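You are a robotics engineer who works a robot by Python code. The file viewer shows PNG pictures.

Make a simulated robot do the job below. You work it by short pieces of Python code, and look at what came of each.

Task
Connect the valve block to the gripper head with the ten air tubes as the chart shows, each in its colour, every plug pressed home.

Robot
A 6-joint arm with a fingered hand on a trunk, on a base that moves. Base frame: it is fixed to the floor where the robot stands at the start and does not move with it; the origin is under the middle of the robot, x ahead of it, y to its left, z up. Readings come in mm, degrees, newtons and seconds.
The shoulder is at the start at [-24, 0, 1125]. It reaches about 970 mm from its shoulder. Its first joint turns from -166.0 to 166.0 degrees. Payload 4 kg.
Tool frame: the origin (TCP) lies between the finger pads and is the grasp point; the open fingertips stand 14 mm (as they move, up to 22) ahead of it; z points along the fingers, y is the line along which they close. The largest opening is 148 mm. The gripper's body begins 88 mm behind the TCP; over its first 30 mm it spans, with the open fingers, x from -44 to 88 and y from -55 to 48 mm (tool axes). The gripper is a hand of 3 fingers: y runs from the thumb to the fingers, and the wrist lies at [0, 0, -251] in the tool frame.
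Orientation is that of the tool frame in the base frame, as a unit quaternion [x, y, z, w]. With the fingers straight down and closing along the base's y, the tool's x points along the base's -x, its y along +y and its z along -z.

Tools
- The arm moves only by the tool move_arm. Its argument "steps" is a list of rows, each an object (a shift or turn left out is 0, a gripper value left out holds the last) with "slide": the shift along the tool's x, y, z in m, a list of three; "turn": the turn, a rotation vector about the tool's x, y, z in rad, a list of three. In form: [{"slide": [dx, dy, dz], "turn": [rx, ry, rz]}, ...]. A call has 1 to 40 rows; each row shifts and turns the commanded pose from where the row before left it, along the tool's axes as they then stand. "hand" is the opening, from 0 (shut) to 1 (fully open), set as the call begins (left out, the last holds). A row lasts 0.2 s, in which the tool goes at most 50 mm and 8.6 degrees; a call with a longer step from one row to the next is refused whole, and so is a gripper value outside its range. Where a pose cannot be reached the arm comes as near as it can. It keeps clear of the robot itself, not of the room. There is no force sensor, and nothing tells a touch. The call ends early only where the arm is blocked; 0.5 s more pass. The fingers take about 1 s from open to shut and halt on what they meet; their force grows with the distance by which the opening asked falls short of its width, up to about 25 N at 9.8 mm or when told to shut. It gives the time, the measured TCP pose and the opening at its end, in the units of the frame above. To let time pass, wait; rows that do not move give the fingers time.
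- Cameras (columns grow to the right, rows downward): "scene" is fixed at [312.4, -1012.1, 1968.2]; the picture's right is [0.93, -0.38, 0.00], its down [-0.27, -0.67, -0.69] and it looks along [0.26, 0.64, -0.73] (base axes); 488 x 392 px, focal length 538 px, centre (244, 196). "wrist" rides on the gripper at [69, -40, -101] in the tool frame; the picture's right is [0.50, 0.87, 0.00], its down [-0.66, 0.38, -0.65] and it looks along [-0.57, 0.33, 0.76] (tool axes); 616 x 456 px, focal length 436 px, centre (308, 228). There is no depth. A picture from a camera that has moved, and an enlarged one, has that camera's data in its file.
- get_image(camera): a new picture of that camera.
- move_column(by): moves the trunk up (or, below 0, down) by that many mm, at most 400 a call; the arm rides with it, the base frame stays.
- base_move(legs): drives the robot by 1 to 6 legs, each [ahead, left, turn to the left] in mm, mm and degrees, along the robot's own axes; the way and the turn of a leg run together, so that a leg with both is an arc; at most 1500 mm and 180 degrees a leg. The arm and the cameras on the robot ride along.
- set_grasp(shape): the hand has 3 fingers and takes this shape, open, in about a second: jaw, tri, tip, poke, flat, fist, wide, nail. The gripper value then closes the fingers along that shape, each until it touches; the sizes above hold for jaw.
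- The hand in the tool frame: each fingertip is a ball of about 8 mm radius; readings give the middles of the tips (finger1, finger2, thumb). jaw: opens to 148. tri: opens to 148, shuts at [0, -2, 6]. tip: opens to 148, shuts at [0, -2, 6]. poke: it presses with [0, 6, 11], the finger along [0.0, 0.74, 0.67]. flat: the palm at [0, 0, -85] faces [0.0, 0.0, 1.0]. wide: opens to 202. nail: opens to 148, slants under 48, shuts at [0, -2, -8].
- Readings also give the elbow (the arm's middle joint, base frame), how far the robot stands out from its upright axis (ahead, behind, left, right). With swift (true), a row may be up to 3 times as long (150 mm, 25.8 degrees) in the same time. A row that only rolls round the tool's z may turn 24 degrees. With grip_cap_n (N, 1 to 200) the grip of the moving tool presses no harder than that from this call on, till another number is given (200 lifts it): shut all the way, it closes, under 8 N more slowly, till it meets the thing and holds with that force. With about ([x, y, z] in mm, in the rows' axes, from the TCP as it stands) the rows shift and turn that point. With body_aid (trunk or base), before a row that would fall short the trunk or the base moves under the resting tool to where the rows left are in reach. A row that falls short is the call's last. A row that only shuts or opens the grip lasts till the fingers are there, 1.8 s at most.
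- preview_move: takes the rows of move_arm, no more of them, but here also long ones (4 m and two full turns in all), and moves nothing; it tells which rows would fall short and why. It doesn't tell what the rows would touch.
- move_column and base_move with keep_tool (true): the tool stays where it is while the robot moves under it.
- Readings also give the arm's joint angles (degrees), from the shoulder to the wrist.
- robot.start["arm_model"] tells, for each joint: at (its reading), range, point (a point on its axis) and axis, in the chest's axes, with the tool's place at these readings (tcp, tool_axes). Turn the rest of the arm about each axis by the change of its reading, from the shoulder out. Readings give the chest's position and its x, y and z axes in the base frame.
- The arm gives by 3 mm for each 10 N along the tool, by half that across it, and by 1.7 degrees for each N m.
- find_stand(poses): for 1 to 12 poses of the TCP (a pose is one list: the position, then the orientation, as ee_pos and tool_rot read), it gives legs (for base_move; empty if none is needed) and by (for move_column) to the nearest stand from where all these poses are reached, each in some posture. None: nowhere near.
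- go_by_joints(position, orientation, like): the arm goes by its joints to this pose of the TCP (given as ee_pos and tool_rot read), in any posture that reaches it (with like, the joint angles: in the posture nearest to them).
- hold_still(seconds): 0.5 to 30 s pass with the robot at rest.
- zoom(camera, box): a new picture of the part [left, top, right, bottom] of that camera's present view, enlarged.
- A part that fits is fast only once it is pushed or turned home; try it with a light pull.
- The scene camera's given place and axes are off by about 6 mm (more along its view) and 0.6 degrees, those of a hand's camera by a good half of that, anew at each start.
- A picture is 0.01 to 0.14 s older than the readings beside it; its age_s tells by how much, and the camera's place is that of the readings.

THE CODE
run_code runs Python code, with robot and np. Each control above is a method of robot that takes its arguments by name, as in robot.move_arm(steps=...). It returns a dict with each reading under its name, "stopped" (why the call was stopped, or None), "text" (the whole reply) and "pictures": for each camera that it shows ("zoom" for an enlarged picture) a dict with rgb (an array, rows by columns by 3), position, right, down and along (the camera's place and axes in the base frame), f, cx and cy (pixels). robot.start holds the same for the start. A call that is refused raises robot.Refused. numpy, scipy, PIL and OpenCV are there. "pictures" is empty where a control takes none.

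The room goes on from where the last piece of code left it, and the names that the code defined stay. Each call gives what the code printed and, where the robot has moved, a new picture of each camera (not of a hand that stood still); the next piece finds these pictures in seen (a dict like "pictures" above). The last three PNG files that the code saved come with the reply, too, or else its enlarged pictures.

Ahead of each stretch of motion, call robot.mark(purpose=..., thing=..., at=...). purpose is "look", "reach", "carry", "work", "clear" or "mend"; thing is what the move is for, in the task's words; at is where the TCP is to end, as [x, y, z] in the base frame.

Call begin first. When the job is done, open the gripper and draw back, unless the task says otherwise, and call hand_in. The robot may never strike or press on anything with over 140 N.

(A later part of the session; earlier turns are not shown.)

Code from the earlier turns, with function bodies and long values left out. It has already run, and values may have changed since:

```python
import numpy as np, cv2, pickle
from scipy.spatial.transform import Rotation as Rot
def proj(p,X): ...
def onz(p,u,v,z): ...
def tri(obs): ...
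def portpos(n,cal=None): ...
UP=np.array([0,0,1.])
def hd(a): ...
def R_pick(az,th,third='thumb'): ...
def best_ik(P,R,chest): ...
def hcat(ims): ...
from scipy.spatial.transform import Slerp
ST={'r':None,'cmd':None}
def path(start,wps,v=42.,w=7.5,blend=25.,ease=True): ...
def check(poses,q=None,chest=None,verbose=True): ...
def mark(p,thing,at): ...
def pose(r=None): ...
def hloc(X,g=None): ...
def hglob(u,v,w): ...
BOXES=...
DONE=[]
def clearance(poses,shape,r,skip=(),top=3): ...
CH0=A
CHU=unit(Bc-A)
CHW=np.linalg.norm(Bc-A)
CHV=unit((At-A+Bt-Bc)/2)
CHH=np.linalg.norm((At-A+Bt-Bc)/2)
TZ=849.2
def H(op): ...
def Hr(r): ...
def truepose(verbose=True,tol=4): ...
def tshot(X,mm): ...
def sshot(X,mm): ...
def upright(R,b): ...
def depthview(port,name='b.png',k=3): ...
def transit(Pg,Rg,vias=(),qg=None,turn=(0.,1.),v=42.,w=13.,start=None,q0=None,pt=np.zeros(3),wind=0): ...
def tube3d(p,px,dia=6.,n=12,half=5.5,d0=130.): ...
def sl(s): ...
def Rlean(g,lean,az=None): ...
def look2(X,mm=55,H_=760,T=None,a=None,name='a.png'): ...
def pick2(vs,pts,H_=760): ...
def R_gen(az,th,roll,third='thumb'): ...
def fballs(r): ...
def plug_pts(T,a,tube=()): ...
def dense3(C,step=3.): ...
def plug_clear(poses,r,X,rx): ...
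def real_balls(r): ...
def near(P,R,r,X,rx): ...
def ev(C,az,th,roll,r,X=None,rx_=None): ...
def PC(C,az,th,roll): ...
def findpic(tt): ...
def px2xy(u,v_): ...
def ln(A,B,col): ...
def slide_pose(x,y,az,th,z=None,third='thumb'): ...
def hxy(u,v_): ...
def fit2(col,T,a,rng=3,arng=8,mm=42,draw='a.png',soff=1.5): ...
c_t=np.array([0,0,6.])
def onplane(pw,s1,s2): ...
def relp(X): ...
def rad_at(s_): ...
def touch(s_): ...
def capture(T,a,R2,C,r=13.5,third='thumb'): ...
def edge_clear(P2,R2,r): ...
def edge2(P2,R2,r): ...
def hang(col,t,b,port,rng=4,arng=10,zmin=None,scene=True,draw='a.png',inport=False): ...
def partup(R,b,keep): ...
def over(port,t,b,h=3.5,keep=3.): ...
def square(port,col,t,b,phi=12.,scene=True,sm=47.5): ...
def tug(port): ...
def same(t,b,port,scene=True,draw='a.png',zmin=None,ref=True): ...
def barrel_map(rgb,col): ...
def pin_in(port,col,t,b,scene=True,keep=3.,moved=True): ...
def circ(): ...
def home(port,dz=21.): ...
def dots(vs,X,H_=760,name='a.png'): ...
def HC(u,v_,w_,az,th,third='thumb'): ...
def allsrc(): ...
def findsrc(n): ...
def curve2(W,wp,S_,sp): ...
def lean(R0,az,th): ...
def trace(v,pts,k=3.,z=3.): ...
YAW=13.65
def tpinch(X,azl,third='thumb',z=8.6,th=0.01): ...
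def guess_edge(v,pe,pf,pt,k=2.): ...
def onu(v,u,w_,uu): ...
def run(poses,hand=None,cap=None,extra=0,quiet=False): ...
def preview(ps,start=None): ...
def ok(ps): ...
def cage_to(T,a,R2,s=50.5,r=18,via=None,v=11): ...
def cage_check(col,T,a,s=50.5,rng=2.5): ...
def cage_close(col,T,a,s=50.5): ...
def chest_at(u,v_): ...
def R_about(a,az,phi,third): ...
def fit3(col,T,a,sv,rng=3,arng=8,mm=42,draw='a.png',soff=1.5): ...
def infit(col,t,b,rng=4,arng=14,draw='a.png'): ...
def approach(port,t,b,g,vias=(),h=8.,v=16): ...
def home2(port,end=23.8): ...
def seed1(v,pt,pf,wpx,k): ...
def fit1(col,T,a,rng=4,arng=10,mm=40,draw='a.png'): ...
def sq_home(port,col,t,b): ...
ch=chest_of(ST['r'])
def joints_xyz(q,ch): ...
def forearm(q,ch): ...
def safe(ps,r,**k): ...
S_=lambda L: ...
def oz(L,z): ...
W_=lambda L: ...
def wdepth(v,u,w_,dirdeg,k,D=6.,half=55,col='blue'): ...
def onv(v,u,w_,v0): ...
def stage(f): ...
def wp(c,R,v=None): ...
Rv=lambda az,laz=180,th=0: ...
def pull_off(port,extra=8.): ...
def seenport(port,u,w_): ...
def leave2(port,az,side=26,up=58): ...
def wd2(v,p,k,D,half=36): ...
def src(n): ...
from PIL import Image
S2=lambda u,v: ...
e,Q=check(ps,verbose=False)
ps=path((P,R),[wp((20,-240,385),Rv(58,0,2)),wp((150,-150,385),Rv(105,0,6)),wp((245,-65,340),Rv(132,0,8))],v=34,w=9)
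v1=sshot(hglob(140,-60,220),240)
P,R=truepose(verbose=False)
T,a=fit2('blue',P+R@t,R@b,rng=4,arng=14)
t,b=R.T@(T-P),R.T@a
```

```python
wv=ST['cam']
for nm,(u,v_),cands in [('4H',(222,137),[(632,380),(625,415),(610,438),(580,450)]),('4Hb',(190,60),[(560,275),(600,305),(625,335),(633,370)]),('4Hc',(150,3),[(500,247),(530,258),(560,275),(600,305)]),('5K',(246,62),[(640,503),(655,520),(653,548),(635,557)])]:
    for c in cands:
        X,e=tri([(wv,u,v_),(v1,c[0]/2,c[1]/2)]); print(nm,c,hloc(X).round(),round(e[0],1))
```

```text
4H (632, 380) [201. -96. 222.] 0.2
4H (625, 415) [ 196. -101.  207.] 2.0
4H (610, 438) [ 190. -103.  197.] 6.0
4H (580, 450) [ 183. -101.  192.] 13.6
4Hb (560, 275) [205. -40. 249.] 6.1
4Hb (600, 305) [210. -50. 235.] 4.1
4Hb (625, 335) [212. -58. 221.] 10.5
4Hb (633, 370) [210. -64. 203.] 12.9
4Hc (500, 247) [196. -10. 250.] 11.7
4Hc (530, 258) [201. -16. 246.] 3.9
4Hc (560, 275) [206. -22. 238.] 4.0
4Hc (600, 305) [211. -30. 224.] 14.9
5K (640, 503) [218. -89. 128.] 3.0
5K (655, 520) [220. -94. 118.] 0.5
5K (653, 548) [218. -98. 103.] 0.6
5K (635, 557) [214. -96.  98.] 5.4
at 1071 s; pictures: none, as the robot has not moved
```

```python
approach('8',t,b,203+YAW,[hglob(284,-54,225),hglob(264,-48,145)],h=9,v=18)
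t,b=hang('blue',t,b,'8')
```

```text
transit rows 16 roll -9.0 end [  9.  54.   0.  39. -12. 100.  30.] min [  9.  27.   0.  35. -12.  81.  30.] max [ 17.  54.   0.  56.   5. 100.  31.] step 3.0
[('plug10', (40.2, 'f20', 15)), ('plug7', (42.5, 'th0', 15)), ('fit8', (49.9, 'f10', 15)), ('plug5', (54.2, 'th0', 15))]
t 1075.0 P [ 783.03   27.18 1018.85] dP [ 0.86 -0.48 -1.51] dR [ 0.    0.22 -0.14] w 0.0 tips [[5.0, 4.2, 5.2], [-9.6, 5.8, 8.4], [-0.1, -8.9, 8.2]] q [  9.  54.   0.  39. -12. 101.  30.]
refined [777.4   24.86 957.29] (118.8, -85.7) n 206 inl 160 med 0.061 off [-0.42  0.28] sd [0.06 0.17 0.21]
t [19.03  8.33 58.27] b [0.42 0.13 0.9 ] phi 25.9 tip-port [-1.57  2.29  6.86] lean [-2.05  3.72]
at 1075 s; pictures: scene, wrist, a.png
```

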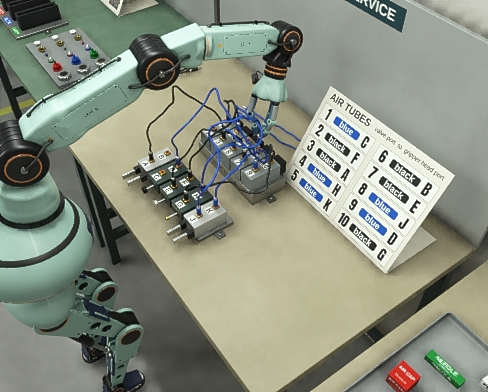

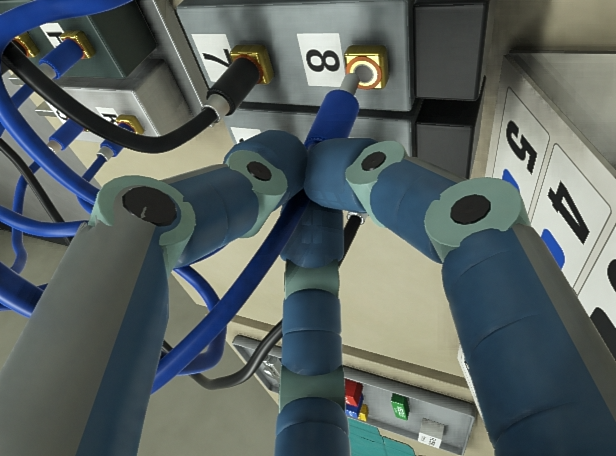

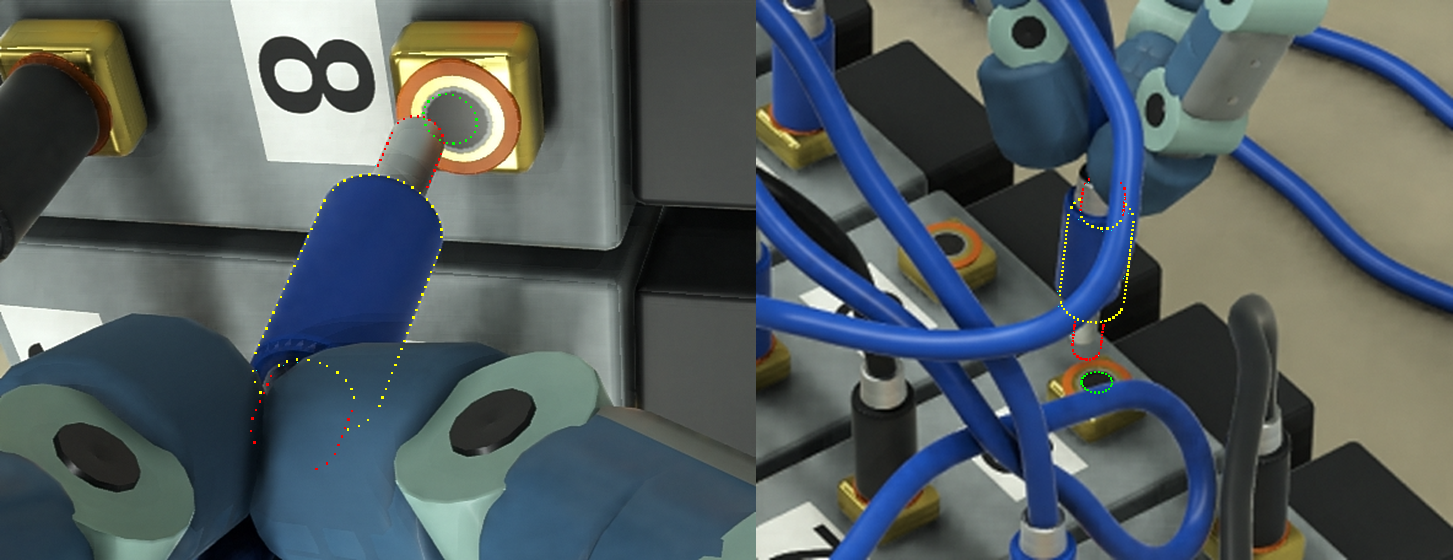

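```python
vs=ST['vs']; P,R=pose(); T,a=P+R@t,R@b
k0=vs[0]['rgb'].shape[0]/560; k1=vs[1]['rgb'].shape[0]/560
print(proj(vs[0],T)/k0, proj(vs[1],T)/k1+[756,0])
c=proj(vs[1],T); Image.fromarray(vs[1]['rgb']).resize((488*4,392*4),Image.LANCZOS).crop((int(c[0]*4-250),int(c[1]*4-450),int(c[0]*4+250),int(c[1]*4+200))).save('a.png'); print(c*4, int(c[0]*4-250),int(c[1]*4-450))
```

```text
[420.4  134.29] [1085.99  351.86]
[923.97 985.21] 673 535
at 1075 s; pictures: a.png
```

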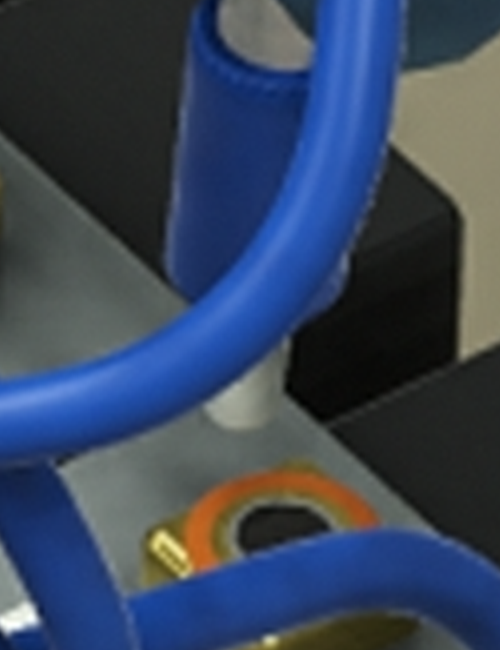

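```python
Xt,e1=tri([(vs[0],420.4*k0,134.3*k0),(vs[1],(673+243)/4,(535+408)/4)]); Xq,e2=tri([(vs[0],458*k0,118*k0),(vs[1],(673+283)/4,(535+535)/4)])
q=portpos('8'); print(Xt-q,e1,Xq-q,e2,Xt-Xq)
```

```text
[-1.21  4.18  9.25] [np.float64(0.21922677920395828), np.float64(0.21922677920384454)] [ 0.57  0.27 -0.34] [np.float64(0.2741999454355929), np.float64(0.27419994543526927)] [-1.78  3.91  9.6 ]
at 1075 s; pictures: none, as the robot has not moved
```

```python
P,R=pose(); ST['cmd']=(P,R); t=R.T@(q+(Xt-Xq)-P); print(t)
R2=Slerp([0,1],Rot.from_matrix([R,upright(R,b)]))(0.7).as_matrix()
d=q-(P+R@t); Tg=(P+R@t)+d*[.9,.9,0]+UP*(d[2]+3.8)
mark('carry',ST['thing'],Tg-R2@t-UP*10)
run([(Tg-R2@t,R2)],extra=1,quiet=True)
t,b=same(t,b,'8',ref=False)
```

```text
[19.3   6.84 55.45]
moved [0. 0. 0.] phi 25.9 tip-port [-2.6   0.1   1.98] lean [-0.62  1.39]
at 1076 s; pictures: scene, wrist, a.png
```

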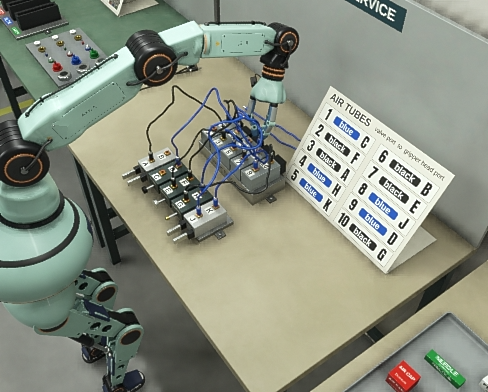

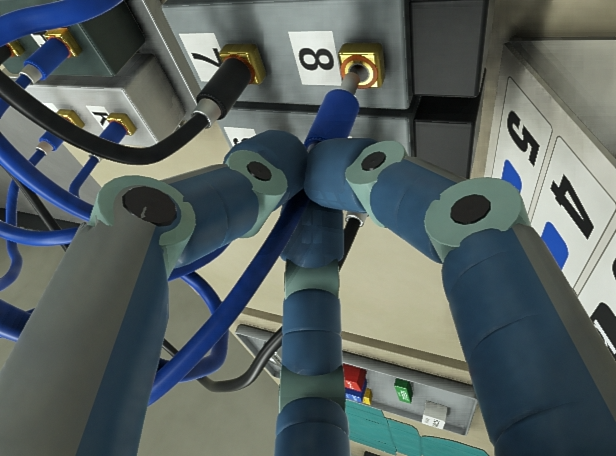

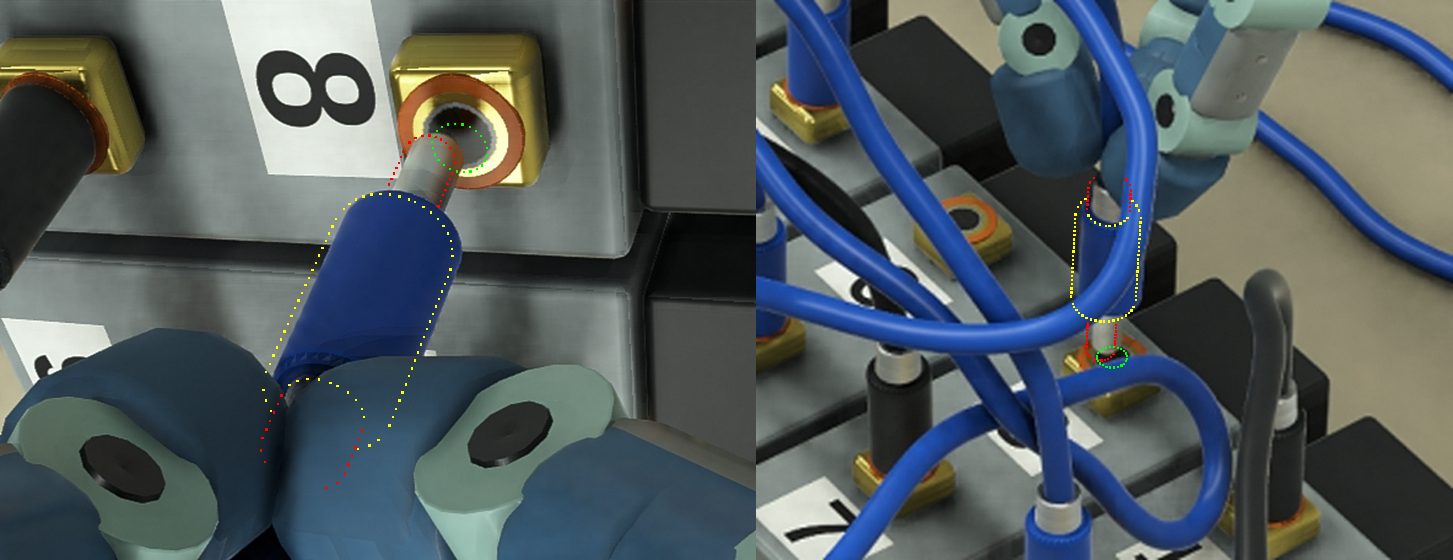

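```python
vs=ST['vs']; P,R=pose(); T=P+R@t; c0=proj(vs[0],T)/k0; print(c0,proj(vs[1],T)/k1+[756,0])
Xt,e1=tri([(vs[0],(c0[0]+6.5)*k0,(c0[1]+0)*k0),(vs[1],(1103.5-756)*k1,346*k1)]); Xq,e2=tri([(vs[0],461*k0,130.5*k0),(vs[1],(1112-756)*k1,357*k1)])
print(Xt-q,e1,Xq-q,e2,Xt-Xq)
```

```text
[431.72 153.57] [1100.37  352.87]
[-1.64  0.95  2.81] [np.float64(0.0650221917763238), np.float64(0.06502219177627856)] [ 0.08  1.29 -1.07] [np.float64(0.4185794077855617), np.float64(0.4185794077854852)] [-1.73 -0.34  3.88]
at 1076 s; pictures: none, as the robot has not moved
```

```python
P,R=pose(); ST['cmd']=(P,R); dd=np.array([1.7,0.1,-3.5])
mark('carry',ST['thing'],P+dd-UP*6.5)
c=dd*[.85,.85,0]
run([(P+c+UP*(dd[2]+2),R),(P+c+UP*(dd[2]+.3),R),(P+c+UP*(dd[2]-2.8),R),(P+c+UP*(dd[2]-6.5),R)],extra=1,quiet=True)
t=R.T@(q-dd-P)
t,b=hang('blue',t,b,'8',rng=1.5,arng=6,zmin=q[2]+1)
```

```text
refined [777.81  22.89 945.25] (109.7, -86.2) n 194 inl 150 med 0.068 off [ 1.2  -0.25] sd [0.06 0.17 0.2 ]
t [19.83  6.4  55.3 ] b [0.45 0.11 0.89] phi 27.2 tip-port [-1.15  0.32 -5.18] lean [-1.28  3.57]
at 1077 s; pictures: scene, wrist, a.png
```

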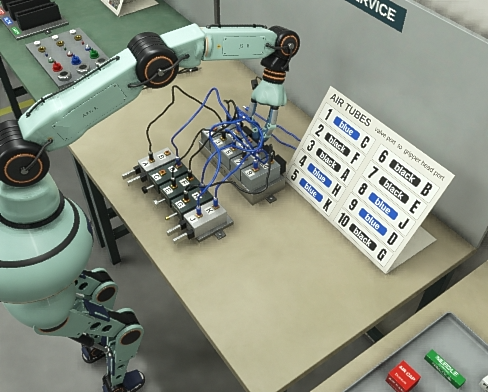

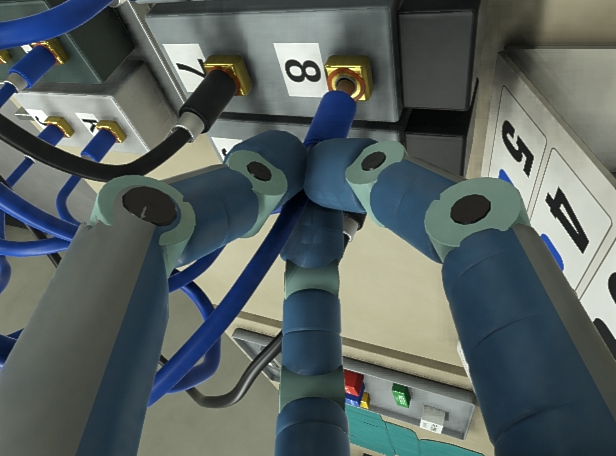

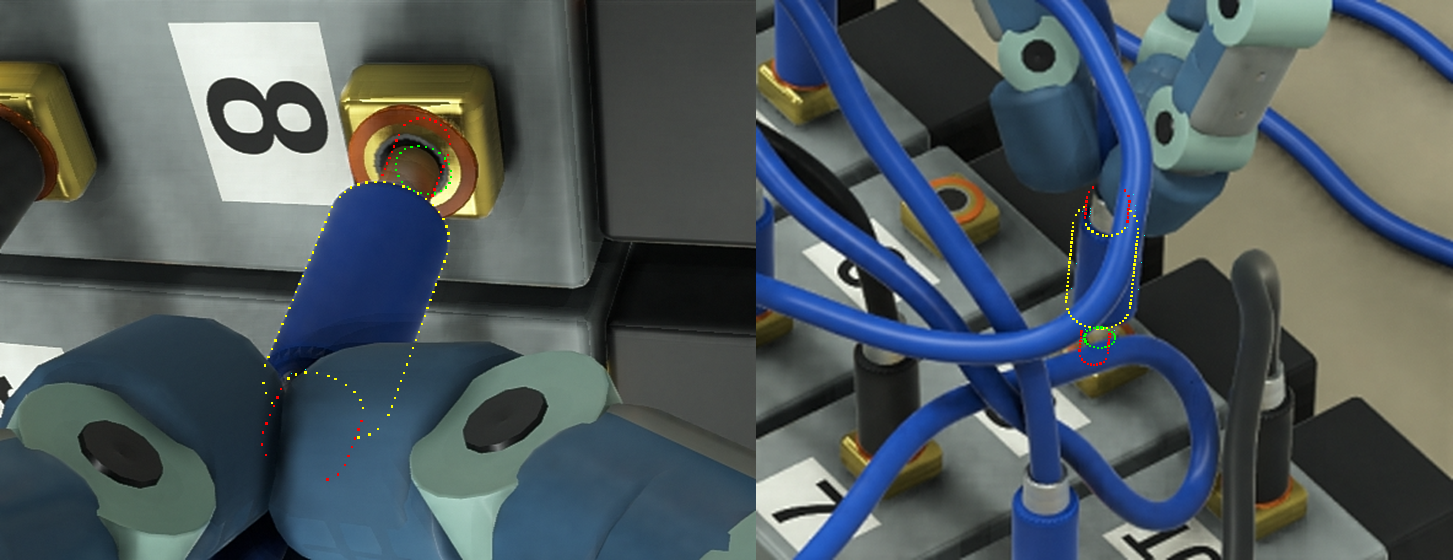

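```python
t,b=square('8','blue',t,b,phi=12); print(circ()-portpos('8'))
```

```text
refined [779.86  23.4  942.01] (94.5, -88.3) n 158 inl 109 med 0.081 off [-0.23  0.02] sd [0.04 0.17 0.25]
t [ 8.15  2.52 59.16] b [0.22 0.03 0.97] phi 13.1 tip-port [ 0.9   0.83 -8.42] lean [-0.13  1.68]
[ 0.43  0.88 44.72]
at 1079 s; pictures: scene, wrist, a.png
```

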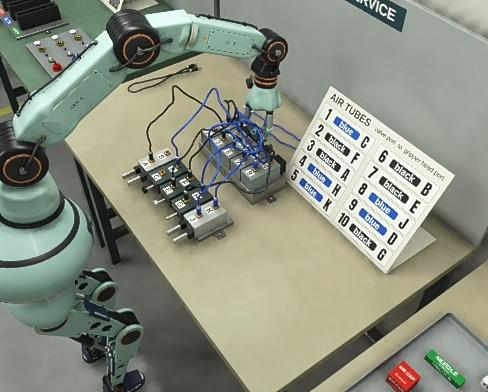

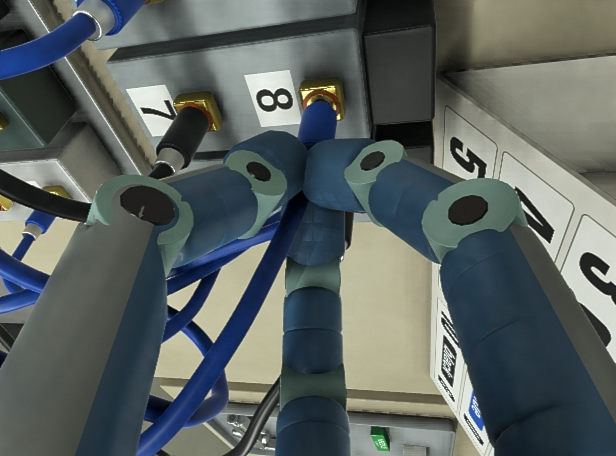

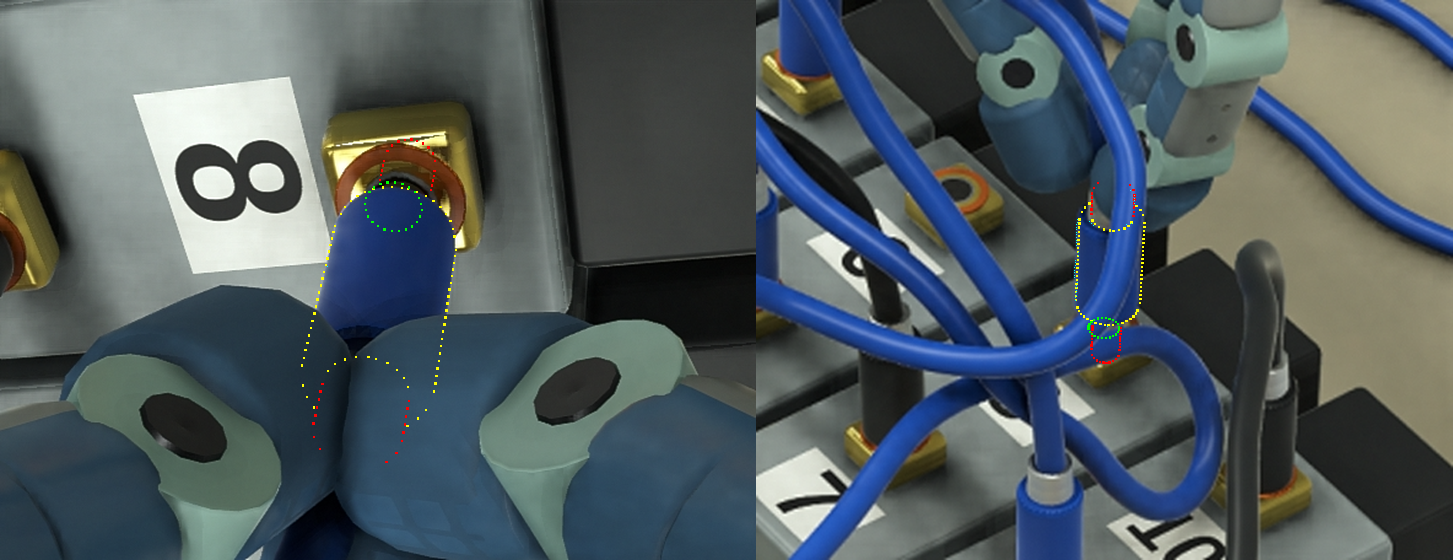

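```python
home2('8',end=23.8)
truepose(verbose=False); W1=tshot(portpos('8')+UP*8,28); Image.fromarray(W1['rgb']).save('a.png')
```

```text
top [ 0.43  0.88 44.72]
t 1080.4 P [781.    26.94 990.8 ] dP [-0.63  0.96 10.06] dR [-0.24 -0.42 -0.11] w 0.0 tips [[4.5, 3.6, 5.5], [-8.6, 5.5, 7.5], [-0.4, -8.8, 7.0]] q [11. 42.  0. 65. -8. 74. 32.]
[-0.15  1.49 34.31]
at 1080 s; pictures: scene, wrist, b.png, a.png
```

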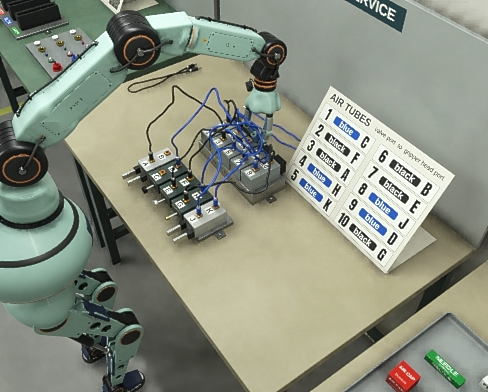

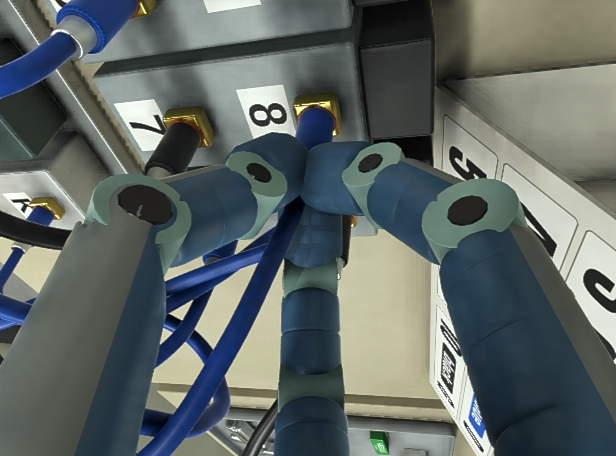

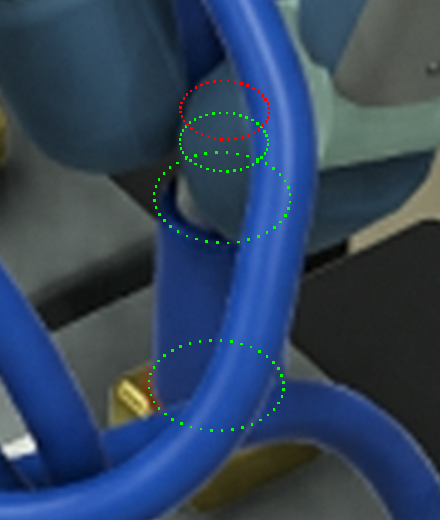

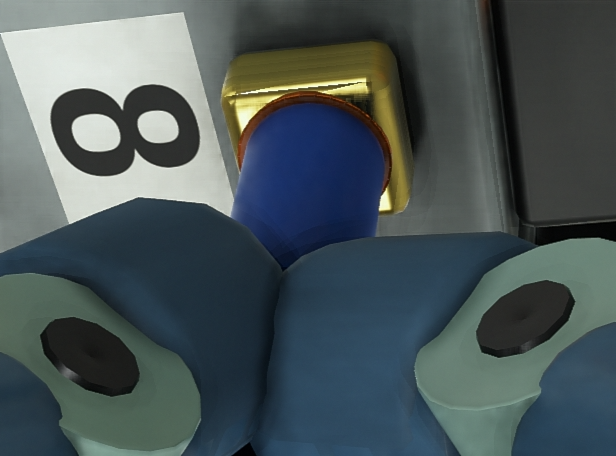

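```python
pull_off('8',extra=8); print(circ()-portpos('8'))
truepose(verbose=False); W2=tshot(portpos('8')+UP*8,28); hcat([Image.fromarray(W1['rgb']),Image.fromarray(W2['rgb'])]).save('a.png')
```

```text
t 1081.7 P [782.28  25.93 996.43] dP [ 0.64 -0.04 -2.37] dR [ 0.09  0.04 -0.06] w 0.0 tips [[3.0, 1.2, 6.1], [-8.6, 5.5, 7.5], [-0.5, -7.7, 7.4]] q [11. 42.  0. 64. -7. 75. 32.]
[ 0.18 -0.4  39.86]
at 1082 s; pictures: scene, wrist, b.png, a.png
```

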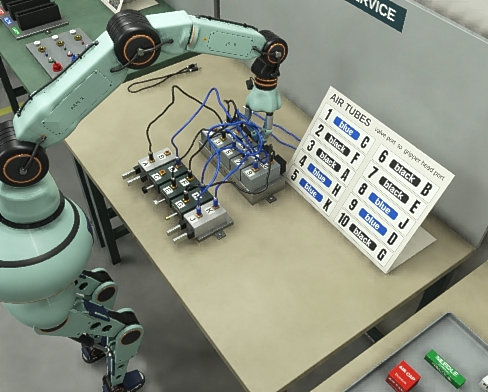

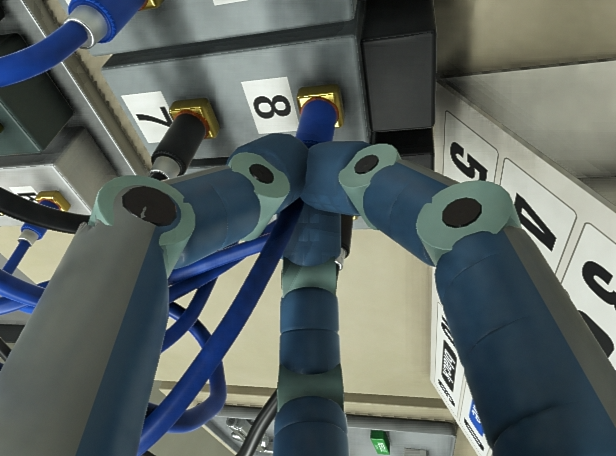

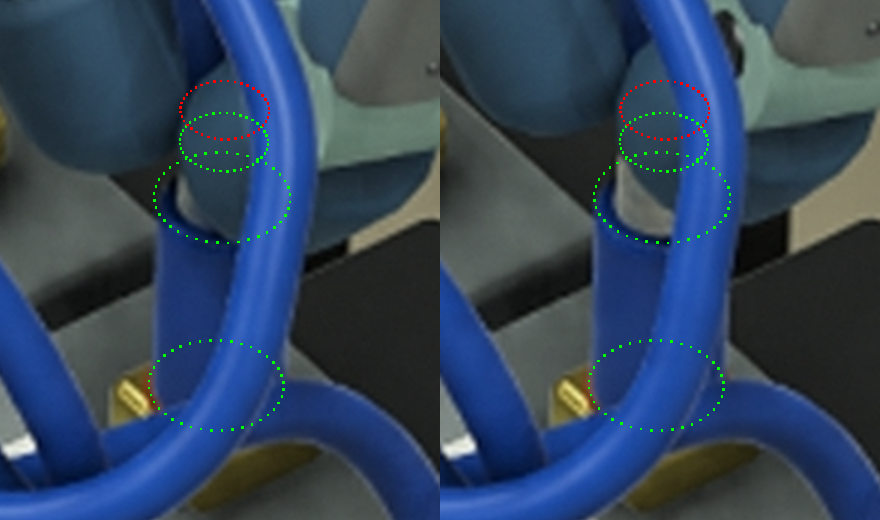

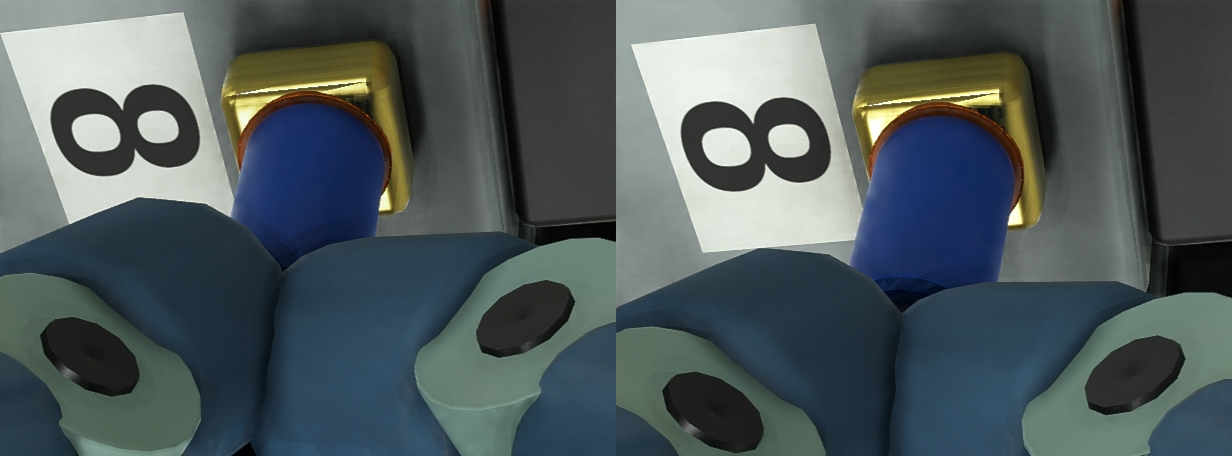

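```python
DONE.append('8')
leave2('8',15,side=30,up=60)
depthview('8')
v1=sshot(hglob(330,90,20),190); Image.fromarray(v1['rgb']).resize((976,784)).save('a.png')
```

```text
[('plug10', (23.3, 'f20', 0)), ('plug7', (32.5, 'th0', 0)), ('plug5', (39.6, 'th0', 0)), ('fit8', (40.5, 'f10', 0))]
t 1083.1 P [ 808.79   41.79 1057.9 ] dP [ 0.83  1.43 -0.91] dR [ 0.04  0.01 -0.2 ] w 27.2 tips [[18.0, 11.3, 5.4], [-17.7, 12.3, 5.7], [-0.5, -21.2, 5.5]] q [10. 45.  0. 47. -7. 88. 31.]
at 1083 s; pictures: scene, wrist, b.png, a.png
```

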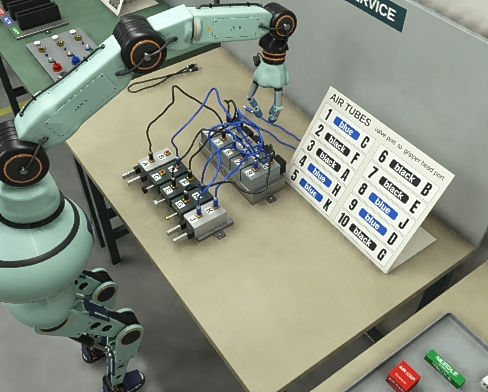

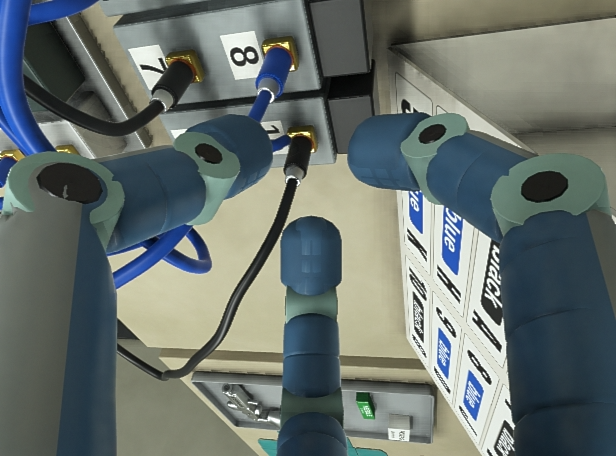

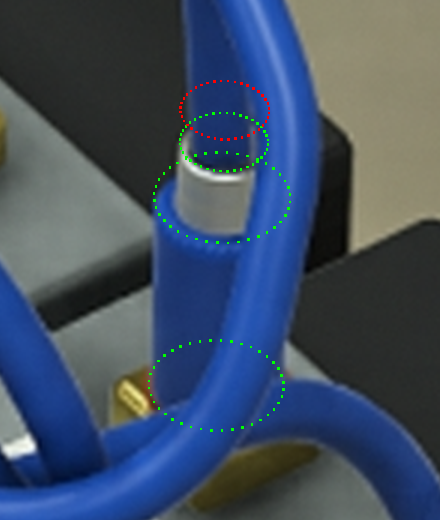

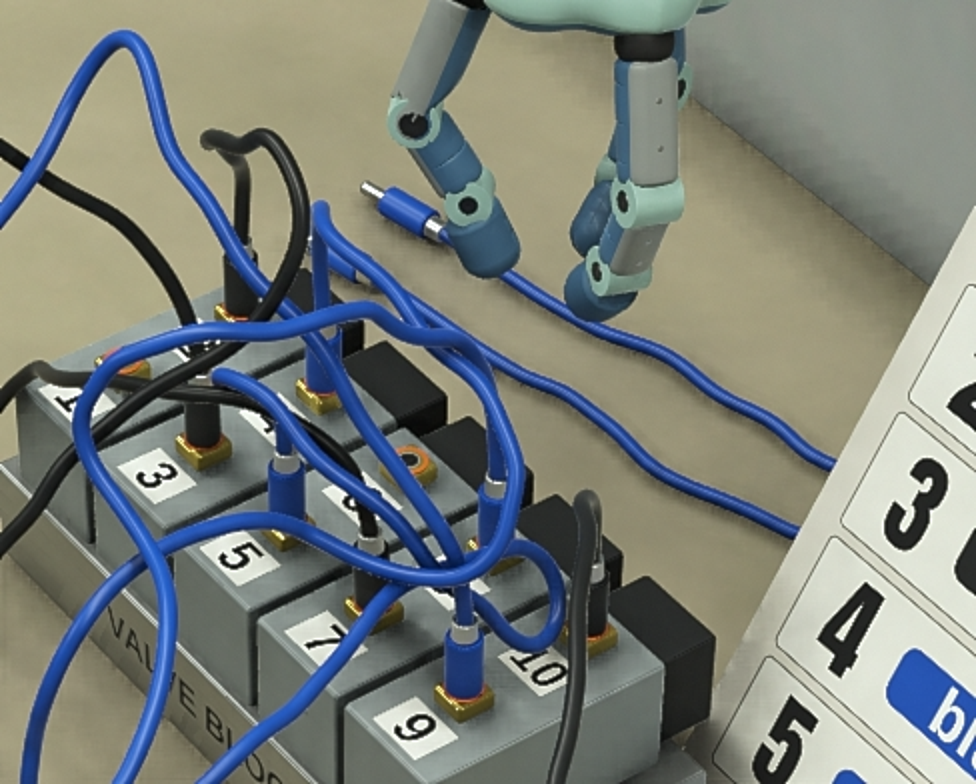

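```python
near_=[(318,243),(372,283),(460,345),(510,370),(560,388),(610,425),(660,472),(720,497),(795,530)]
far_=[(362,186),(445,237),(510,278),(590,325),(660,352),(720,398),(770,420),(830,465)]
for L in (near_,far_):
    X=np.array([hloc(onz(v1,u/2,w_/2,TZ+3)) for u,w_ in L]); s=np.r_[0,np.cumsum(np.linalg.norm(np.diff(X,axis=0),axis=1))]; print(np.c_[X[:,:2],s].round())
import linecache
ks=[k for k in linecache.cache if str(k).startswith('code')]; print(len(ks))
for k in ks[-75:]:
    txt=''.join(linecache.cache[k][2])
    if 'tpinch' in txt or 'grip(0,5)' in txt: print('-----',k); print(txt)
```

```text
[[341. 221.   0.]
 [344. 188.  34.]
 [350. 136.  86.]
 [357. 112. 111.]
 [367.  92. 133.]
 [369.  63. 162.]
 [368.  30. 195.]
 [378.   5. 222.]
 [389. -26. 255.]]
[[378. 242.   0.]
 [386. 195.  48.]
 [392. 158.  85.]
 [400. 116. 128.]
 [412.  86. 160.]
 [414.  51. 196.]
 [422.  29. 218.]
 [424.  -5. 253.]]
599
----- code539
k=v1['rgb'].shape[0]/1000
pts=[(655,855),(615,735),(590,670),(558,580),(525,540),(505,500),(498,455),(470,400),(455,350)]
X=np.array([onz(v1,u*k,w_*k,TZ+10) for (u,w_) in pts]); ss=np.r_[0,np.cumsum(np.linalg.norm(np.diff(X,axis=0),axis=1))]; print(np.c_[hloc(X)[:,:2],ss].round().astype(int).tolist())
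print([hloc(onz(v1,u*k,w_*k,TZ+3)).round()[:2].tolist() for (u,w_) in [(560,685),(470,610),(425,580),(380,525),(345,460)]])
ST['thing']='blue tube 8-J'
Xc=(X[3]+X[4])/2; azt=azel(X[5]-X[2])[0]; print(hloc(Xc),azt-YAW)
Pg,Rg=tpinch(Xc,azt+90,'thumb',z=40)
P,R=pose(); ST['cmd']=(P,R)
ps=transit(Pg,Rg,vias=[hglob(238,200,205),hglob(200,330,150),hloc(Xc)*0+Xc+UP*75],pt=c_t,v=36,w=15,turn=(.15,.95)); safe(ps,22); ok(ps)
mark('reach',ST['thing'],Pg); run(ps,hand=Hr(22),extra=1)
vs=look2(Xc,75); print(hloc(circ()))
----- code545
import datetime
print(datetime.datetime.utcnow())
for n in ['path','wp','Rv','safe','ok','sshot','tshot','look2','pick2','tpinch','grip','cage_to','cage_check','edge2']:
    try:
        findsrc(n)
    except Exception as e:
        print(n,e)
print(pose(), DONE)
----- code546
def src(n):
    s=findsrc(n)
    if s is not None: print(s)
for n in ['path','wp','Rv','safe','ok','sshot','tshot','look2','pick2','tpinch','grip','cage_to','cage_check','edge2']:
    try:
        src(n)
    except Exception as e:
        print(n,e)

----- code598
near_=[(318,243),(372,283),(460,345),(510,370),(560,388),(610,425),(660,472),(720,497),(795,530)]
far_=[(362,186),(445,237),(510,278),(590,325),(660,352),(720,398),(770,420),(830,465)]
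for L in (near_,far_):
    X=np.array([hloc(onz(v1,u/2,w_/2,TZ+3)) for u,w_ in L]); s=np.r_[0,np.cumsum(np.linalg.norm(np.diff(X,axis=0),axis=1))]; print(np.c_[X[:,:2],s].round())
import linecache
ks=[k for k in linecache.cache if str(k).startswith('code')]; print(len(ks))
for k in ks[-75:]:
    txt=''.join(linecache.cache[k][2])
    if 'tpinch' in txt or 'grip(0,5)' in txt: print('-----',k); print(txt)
at 1083 s; pictures: none, as the robot has not moved
```

```python
hits=[k for k in ks[:-3] if ('grip(0,5)' in ''.join(linecache.cache[k][2]) or 'z=9.3' in ''.join(linecache.cache[k][2]))]
print(hits)
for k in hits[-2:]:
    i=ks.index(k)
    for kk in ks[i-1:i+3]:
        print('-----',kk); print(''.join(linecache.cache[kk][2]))
```

```text
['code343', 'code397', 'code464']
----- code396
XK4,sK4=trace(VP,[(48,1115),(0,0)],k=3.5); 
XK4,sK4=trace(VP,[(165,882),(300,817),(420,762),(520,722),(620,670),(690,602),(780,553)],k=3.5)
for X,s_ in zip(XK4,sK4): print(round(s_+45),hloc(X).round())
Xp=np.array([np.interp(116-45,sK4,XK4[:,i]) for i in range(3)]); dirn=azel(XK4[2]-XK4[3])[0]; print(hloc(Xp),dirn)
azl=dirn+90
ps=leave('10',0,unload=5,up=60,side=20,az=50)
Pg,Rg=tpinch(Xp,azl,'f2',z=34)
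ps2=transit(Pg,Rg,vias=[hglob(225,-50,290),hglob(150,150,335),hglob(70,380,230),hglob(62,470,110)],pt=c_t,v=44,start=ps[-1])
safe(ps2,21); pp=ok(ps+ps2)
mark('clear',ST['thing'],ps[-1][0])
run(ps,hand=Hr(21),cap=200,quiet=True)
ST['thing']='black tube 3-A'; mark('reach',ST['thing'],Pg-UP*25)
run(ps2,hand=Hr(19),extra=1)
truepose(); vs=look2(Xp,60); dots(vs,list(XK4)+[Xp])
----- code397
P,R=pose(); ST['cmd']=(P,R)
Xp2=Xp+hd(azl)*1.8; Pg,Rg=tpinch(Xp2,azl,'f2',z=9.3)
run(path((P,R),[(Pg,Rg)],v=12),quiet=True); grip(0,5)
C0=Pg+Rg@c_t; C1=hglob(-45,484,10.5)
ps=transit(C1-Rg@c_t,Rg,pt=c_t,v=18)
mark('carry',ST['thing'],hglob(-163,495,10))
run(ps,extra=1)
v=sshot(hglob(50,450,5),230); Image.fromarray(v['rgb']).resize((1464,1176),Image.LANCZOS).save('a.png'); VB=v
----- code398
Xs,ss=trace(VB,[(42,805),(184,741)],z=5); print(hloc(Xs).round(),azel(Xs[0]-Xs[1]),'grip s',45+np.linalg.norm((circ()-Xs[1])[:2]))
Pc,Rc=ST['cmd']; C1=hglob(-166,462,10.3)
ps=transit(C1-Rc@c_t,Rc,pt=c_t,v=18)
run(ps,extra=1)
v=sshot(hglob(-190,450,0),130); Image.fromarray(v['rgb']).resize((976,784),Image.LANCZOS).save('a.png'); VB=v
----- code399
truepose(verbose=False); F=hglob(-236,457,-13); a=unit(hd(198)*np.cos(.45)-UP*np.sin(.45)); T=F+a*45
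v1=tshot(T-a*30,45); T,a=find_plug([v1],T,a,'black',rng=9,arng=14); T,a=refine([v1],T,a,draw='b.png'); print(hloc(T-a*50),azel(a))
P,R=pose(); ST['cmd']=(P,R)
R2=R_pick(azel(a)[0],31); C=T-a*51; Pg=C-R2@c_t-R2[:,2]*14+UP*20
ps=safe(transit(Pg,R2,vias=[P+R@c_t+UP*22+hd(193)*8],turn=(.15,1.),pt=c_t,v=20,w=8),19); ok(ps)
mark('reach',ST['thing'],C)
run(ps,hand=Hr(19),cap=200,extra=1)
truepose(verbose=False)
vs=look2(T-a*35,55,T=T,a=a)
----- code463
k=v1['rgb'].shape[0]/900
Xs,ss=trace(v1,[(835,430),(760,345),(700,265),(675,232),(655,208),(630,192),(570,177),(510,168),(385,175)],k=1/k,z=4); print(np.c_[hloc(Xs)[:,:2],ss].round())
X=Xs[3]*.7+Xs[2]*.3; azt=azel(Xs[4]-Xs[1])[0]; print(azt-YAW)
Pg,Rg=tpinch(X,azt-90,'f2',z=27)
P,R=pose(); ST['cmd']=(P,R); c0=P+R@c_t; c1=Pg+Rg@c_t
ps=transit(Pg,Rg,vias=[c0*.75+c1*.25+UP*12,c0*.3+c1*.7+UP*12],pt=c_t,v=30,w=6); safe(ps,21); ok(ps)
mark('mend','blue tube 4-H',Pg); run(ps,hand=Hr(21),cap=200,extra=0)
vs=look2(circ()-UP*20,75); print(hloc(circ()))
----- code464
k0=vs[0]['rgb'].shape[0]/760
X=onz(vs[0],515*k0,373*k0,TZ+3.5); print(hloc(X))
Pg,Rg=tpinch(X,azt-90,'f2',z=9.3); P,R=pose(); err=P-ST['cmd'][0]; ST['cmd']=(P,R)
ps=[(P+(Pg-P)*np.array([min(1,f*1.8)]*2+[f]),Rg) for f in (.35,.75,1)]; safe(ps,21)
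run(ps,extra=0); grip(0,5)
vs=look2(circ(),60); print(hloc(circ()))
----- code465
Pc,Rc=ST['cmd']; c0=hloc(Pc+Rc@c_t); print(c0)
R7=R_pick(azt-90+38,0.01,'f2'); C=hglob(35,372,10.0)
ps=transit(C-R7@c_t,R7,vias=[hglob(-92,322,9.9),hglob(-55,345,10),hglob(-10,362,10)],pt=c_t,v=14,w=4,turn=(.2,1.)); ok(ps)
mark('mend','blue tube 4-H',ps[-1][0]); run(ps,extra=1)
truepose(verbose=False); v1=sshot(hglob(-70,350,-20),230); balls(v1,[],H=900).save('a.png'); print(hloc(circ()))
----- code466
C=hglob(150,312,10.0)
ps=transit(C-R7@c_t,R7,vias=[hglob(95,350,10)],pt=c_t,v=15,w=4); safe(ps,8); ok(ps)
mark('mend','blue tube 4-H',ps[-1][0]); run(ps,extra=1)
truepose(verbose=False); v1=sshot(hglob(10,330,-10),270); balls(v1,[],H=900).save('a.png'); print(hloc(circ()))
at 1083 s; pictures: none, as the robot has not moved
```

```python
def tp2(Xh,az,z,th=0.,laz=0.,third='thumb'):
    R2=lean(R_pick(az+YAW,0.01,third),laz+YAW,th); C=hglob(Xh[0],Xh[1],z)-hd(az+YAW)*3.25; return C-R2@c_t,R2
for Xh in ((357,112),(367,92),(369,70)):
    for th in (0,3,5):
        Pg,Rg=tp2(Xh,195,9.3,th); q,e=best_ik(Pg,Rg,ch); print(Xh,th,q.round(),round(e,1),clearance([(Pg,Rg)],'jaw',20,top=3))
print([b_ for b_ in BOXES if b_[0]=='V'])
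```

```text
(357, 112) 0 [ -1.  69.   0.  29.  -0.  74. -14.] 0.0 [('table', (-0.2, 'f10', 0)), ('valve', (17.8, 'th2', 0)), ('vbase', (39.3, 'th2', 0))]
(357, 112) 3 [ -1.  64.   0.  40.  -0.  65. -14.] 0.0 [('table', (-1.3, 'th0', 0)), ('valve', (15.4, 'th2', 0)), ('vbase', (36.4, 'th2', 0))]
(357, 112) 5 [ -1.  62.   0.  46.  -0.  60. -14.] 0.0 [('table', (-2.1, 'th0', 0)), ('valve', (13.9, 'th2', 0)), ('vbase', (34.6, 'th2', 0))]
(367, 92) 0 [  0.  82.   0.   3.   0.  88. -16.] 1.8 [('table', (-0.2, 'f10', 0)), ('valve', (27.8, 'th2', 0)), ('vbase', (49.1, 'th2', 0))]
(367, 92) 3 [  0.  68.   0.  33.   0.  69. -16.] 0.0 [('table', (-1.3, 'th0', 0)), ('valve', (25.4, 'th2', 0)), ('vbase', (46.2, 'th2', 0))]
(367, 92) 5 [  1.  65.   0.  39.   0.  63. -16.] 0.0 [('table', (-2.1, 'th0', 0)), ('valve', (23.8, 'cam', 0)), ('vbase', (44.5, 'th2', 0))]
(369, 70) 0 [  2.  85.   0.   2.   0.  91. -18.] 4.8 [('table', (-0.2, 'f10', 0)), ('valve', (23.1, 'cam', 0)), ('vbase', (51.0, 'th2', 0))]
(369, 70) 3 [  2.  69.   0.  30.   0.  70. -18.] 0.0 [('table', (-1.3, 'th0', 0)), ('valve', (16.9, 'cam', 0)), ('vbase', (48.2, 'th2', 0))]
(369, 70) 5 [  2.  66.   0.  38.   1.  64. -18.] 0.0 [('table', (-2.1, 'th0', 0)), ('valve', (12.9, 'cam', 0)), ('vbase', (46.4, 'th2', 0))]
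[('V', 'valve', (-57.5, 82), (-126.5, 126.5), (0, 93.3)), ('V', 'vbase', (-60, 62), (-142, 142), (0, 44)), ('V', 'vtab', (-12, 12), (-164, 164), (0, 7)), ('V', 'fit1', (np.float64(-33.9965943790169), np.float64(-17.996594379016894)), (np.float64(96.0072772796488), np.float64(112.0072772796488)), (np.float64(92.23685941916142), np.float64(101.23685941916142))), ('V', 'fit2', (np.float64(17.996594379016987), np.float64(33.99659437901698)), (np.float64(96.00727727964883), np.float64(112.00727727964883)), (np.float64(92.23685941916142), np.float64(101.23685941916142))), ('V', 'fit3', (np.float64(-33.99659437901692), np.float64(-17.99659437901692)), (np.float64(44.0036386398244), np.float64(60.0036386398244)), (np.float64(92.23685941916142), np.float64(101.23685941916142))), ('V', 'fit4', (np.float64(17.996594379016962), np.float64(33.99659437901696)), (np.float64(44.00363863982443), np.float64(60.00363863982443)), (np.float64(92.23685941916142), np.float64(101.23685941916142))), ('V', 'fit5', (np.float64(-33.99659437901694), np.float64(-17.99659437901694)), (np.float64(-8.000000000000014), np.float64(7.999999999999985)), (np.float64(92.23685941916142), np.float64(101.23685941916142))), ('V', 'fit6', (np.float64(17.99659437901694), np.float64(33.99659437901694)), (np.float64(-7.999999999999985), np.float64(8.000000000000014)), (np.float64(92.23685941916142), np.float64(101.23685941916142))), ('V', 'fit7', (np.float64(-33.99659437901696), np.float64(-17.996594379016962)), (np.float64(-60.00363863982443), np.float64(-44.00363863982443)), (np.float64(92.23685941916142), np.float64(101.23685941916142))), ('V', 'fit8', (np.float64(17.99659437901692), np.float64(33.99659437901692)), (np.float64(-60.0036386398244), np.float64(-44.0036386398244)), (np.float64(92.23685941916142), np.float64(101.23685941916142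))), ('V', 'fit9', (np.float64(-33.99659437901698), np.float64(-17.996594379016987)), (np.float64(-112.00727727964883), np.float64(-96.00727727964883)), (np.float64(92.23685941916142), np.float64(101.23685941916142))), ('V', 'fit10', (np.float64(17.996594379016894), np.float64(33.9965943790169)), (np.float64(-112.0072772796488), np.float64(-96.0072772796488)), (np.float64(92.23685941916142), np.float64(101.23685941916142)))]
at 1083 s; pictures: none, as the robot has not moved
```

```python
ST['thing']='blue tube 1-C'
AZ3=12
Pg,Rg=tp2((365,95),AZ3,30,3.5,0,'f1')
P,R=pose(); ST['cmd']=(P,R)
ps=transit(Pg,Rg,vias=[hglob(305,0,195),hglob(352,70,105)],pt=c_t,v=32,w=8,turn=(0,.6)); safe(ps,20); ok(ps)
mark('reach',ST['thing'],Pg-UP*20); run(ps,hand=Hr(20),extra=1)
vs=look2(hglob(365,95,5),70); print(hloc(circ()))
```

```text
transit rows 12 roll 7.0 end [ 0. 62.  0. 41.  0. 66. 47.] min [ 0. 45.  0. 41. -7. 66. 31.] max [10. 62.  0. 48.  1. 88. 47.] step 5.0
[('table', (19.6, 'th0', 11)), ('valve', (28.8, 'th2', 9)), ('vbase', (58.6, 'th2', 11)), ('plug8', (63.3, 'th0', 0))]
t 1085.9 P [875.47 192.99 886.64] dP [-0.57 -3.73  1.45] dR [-0.12  0.07  0.38] w 24.4 tips [[16.9, 9.5, 6.0], [-16.5, 9.9, 6.0], [0.1, -20.2, 6.4]] q [ 1. 62.  0. 40.  0. 66. 47.]
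[360.16  91.24  31.3 ]
at 1086 s; pictures: scene, wrist, a.png
```

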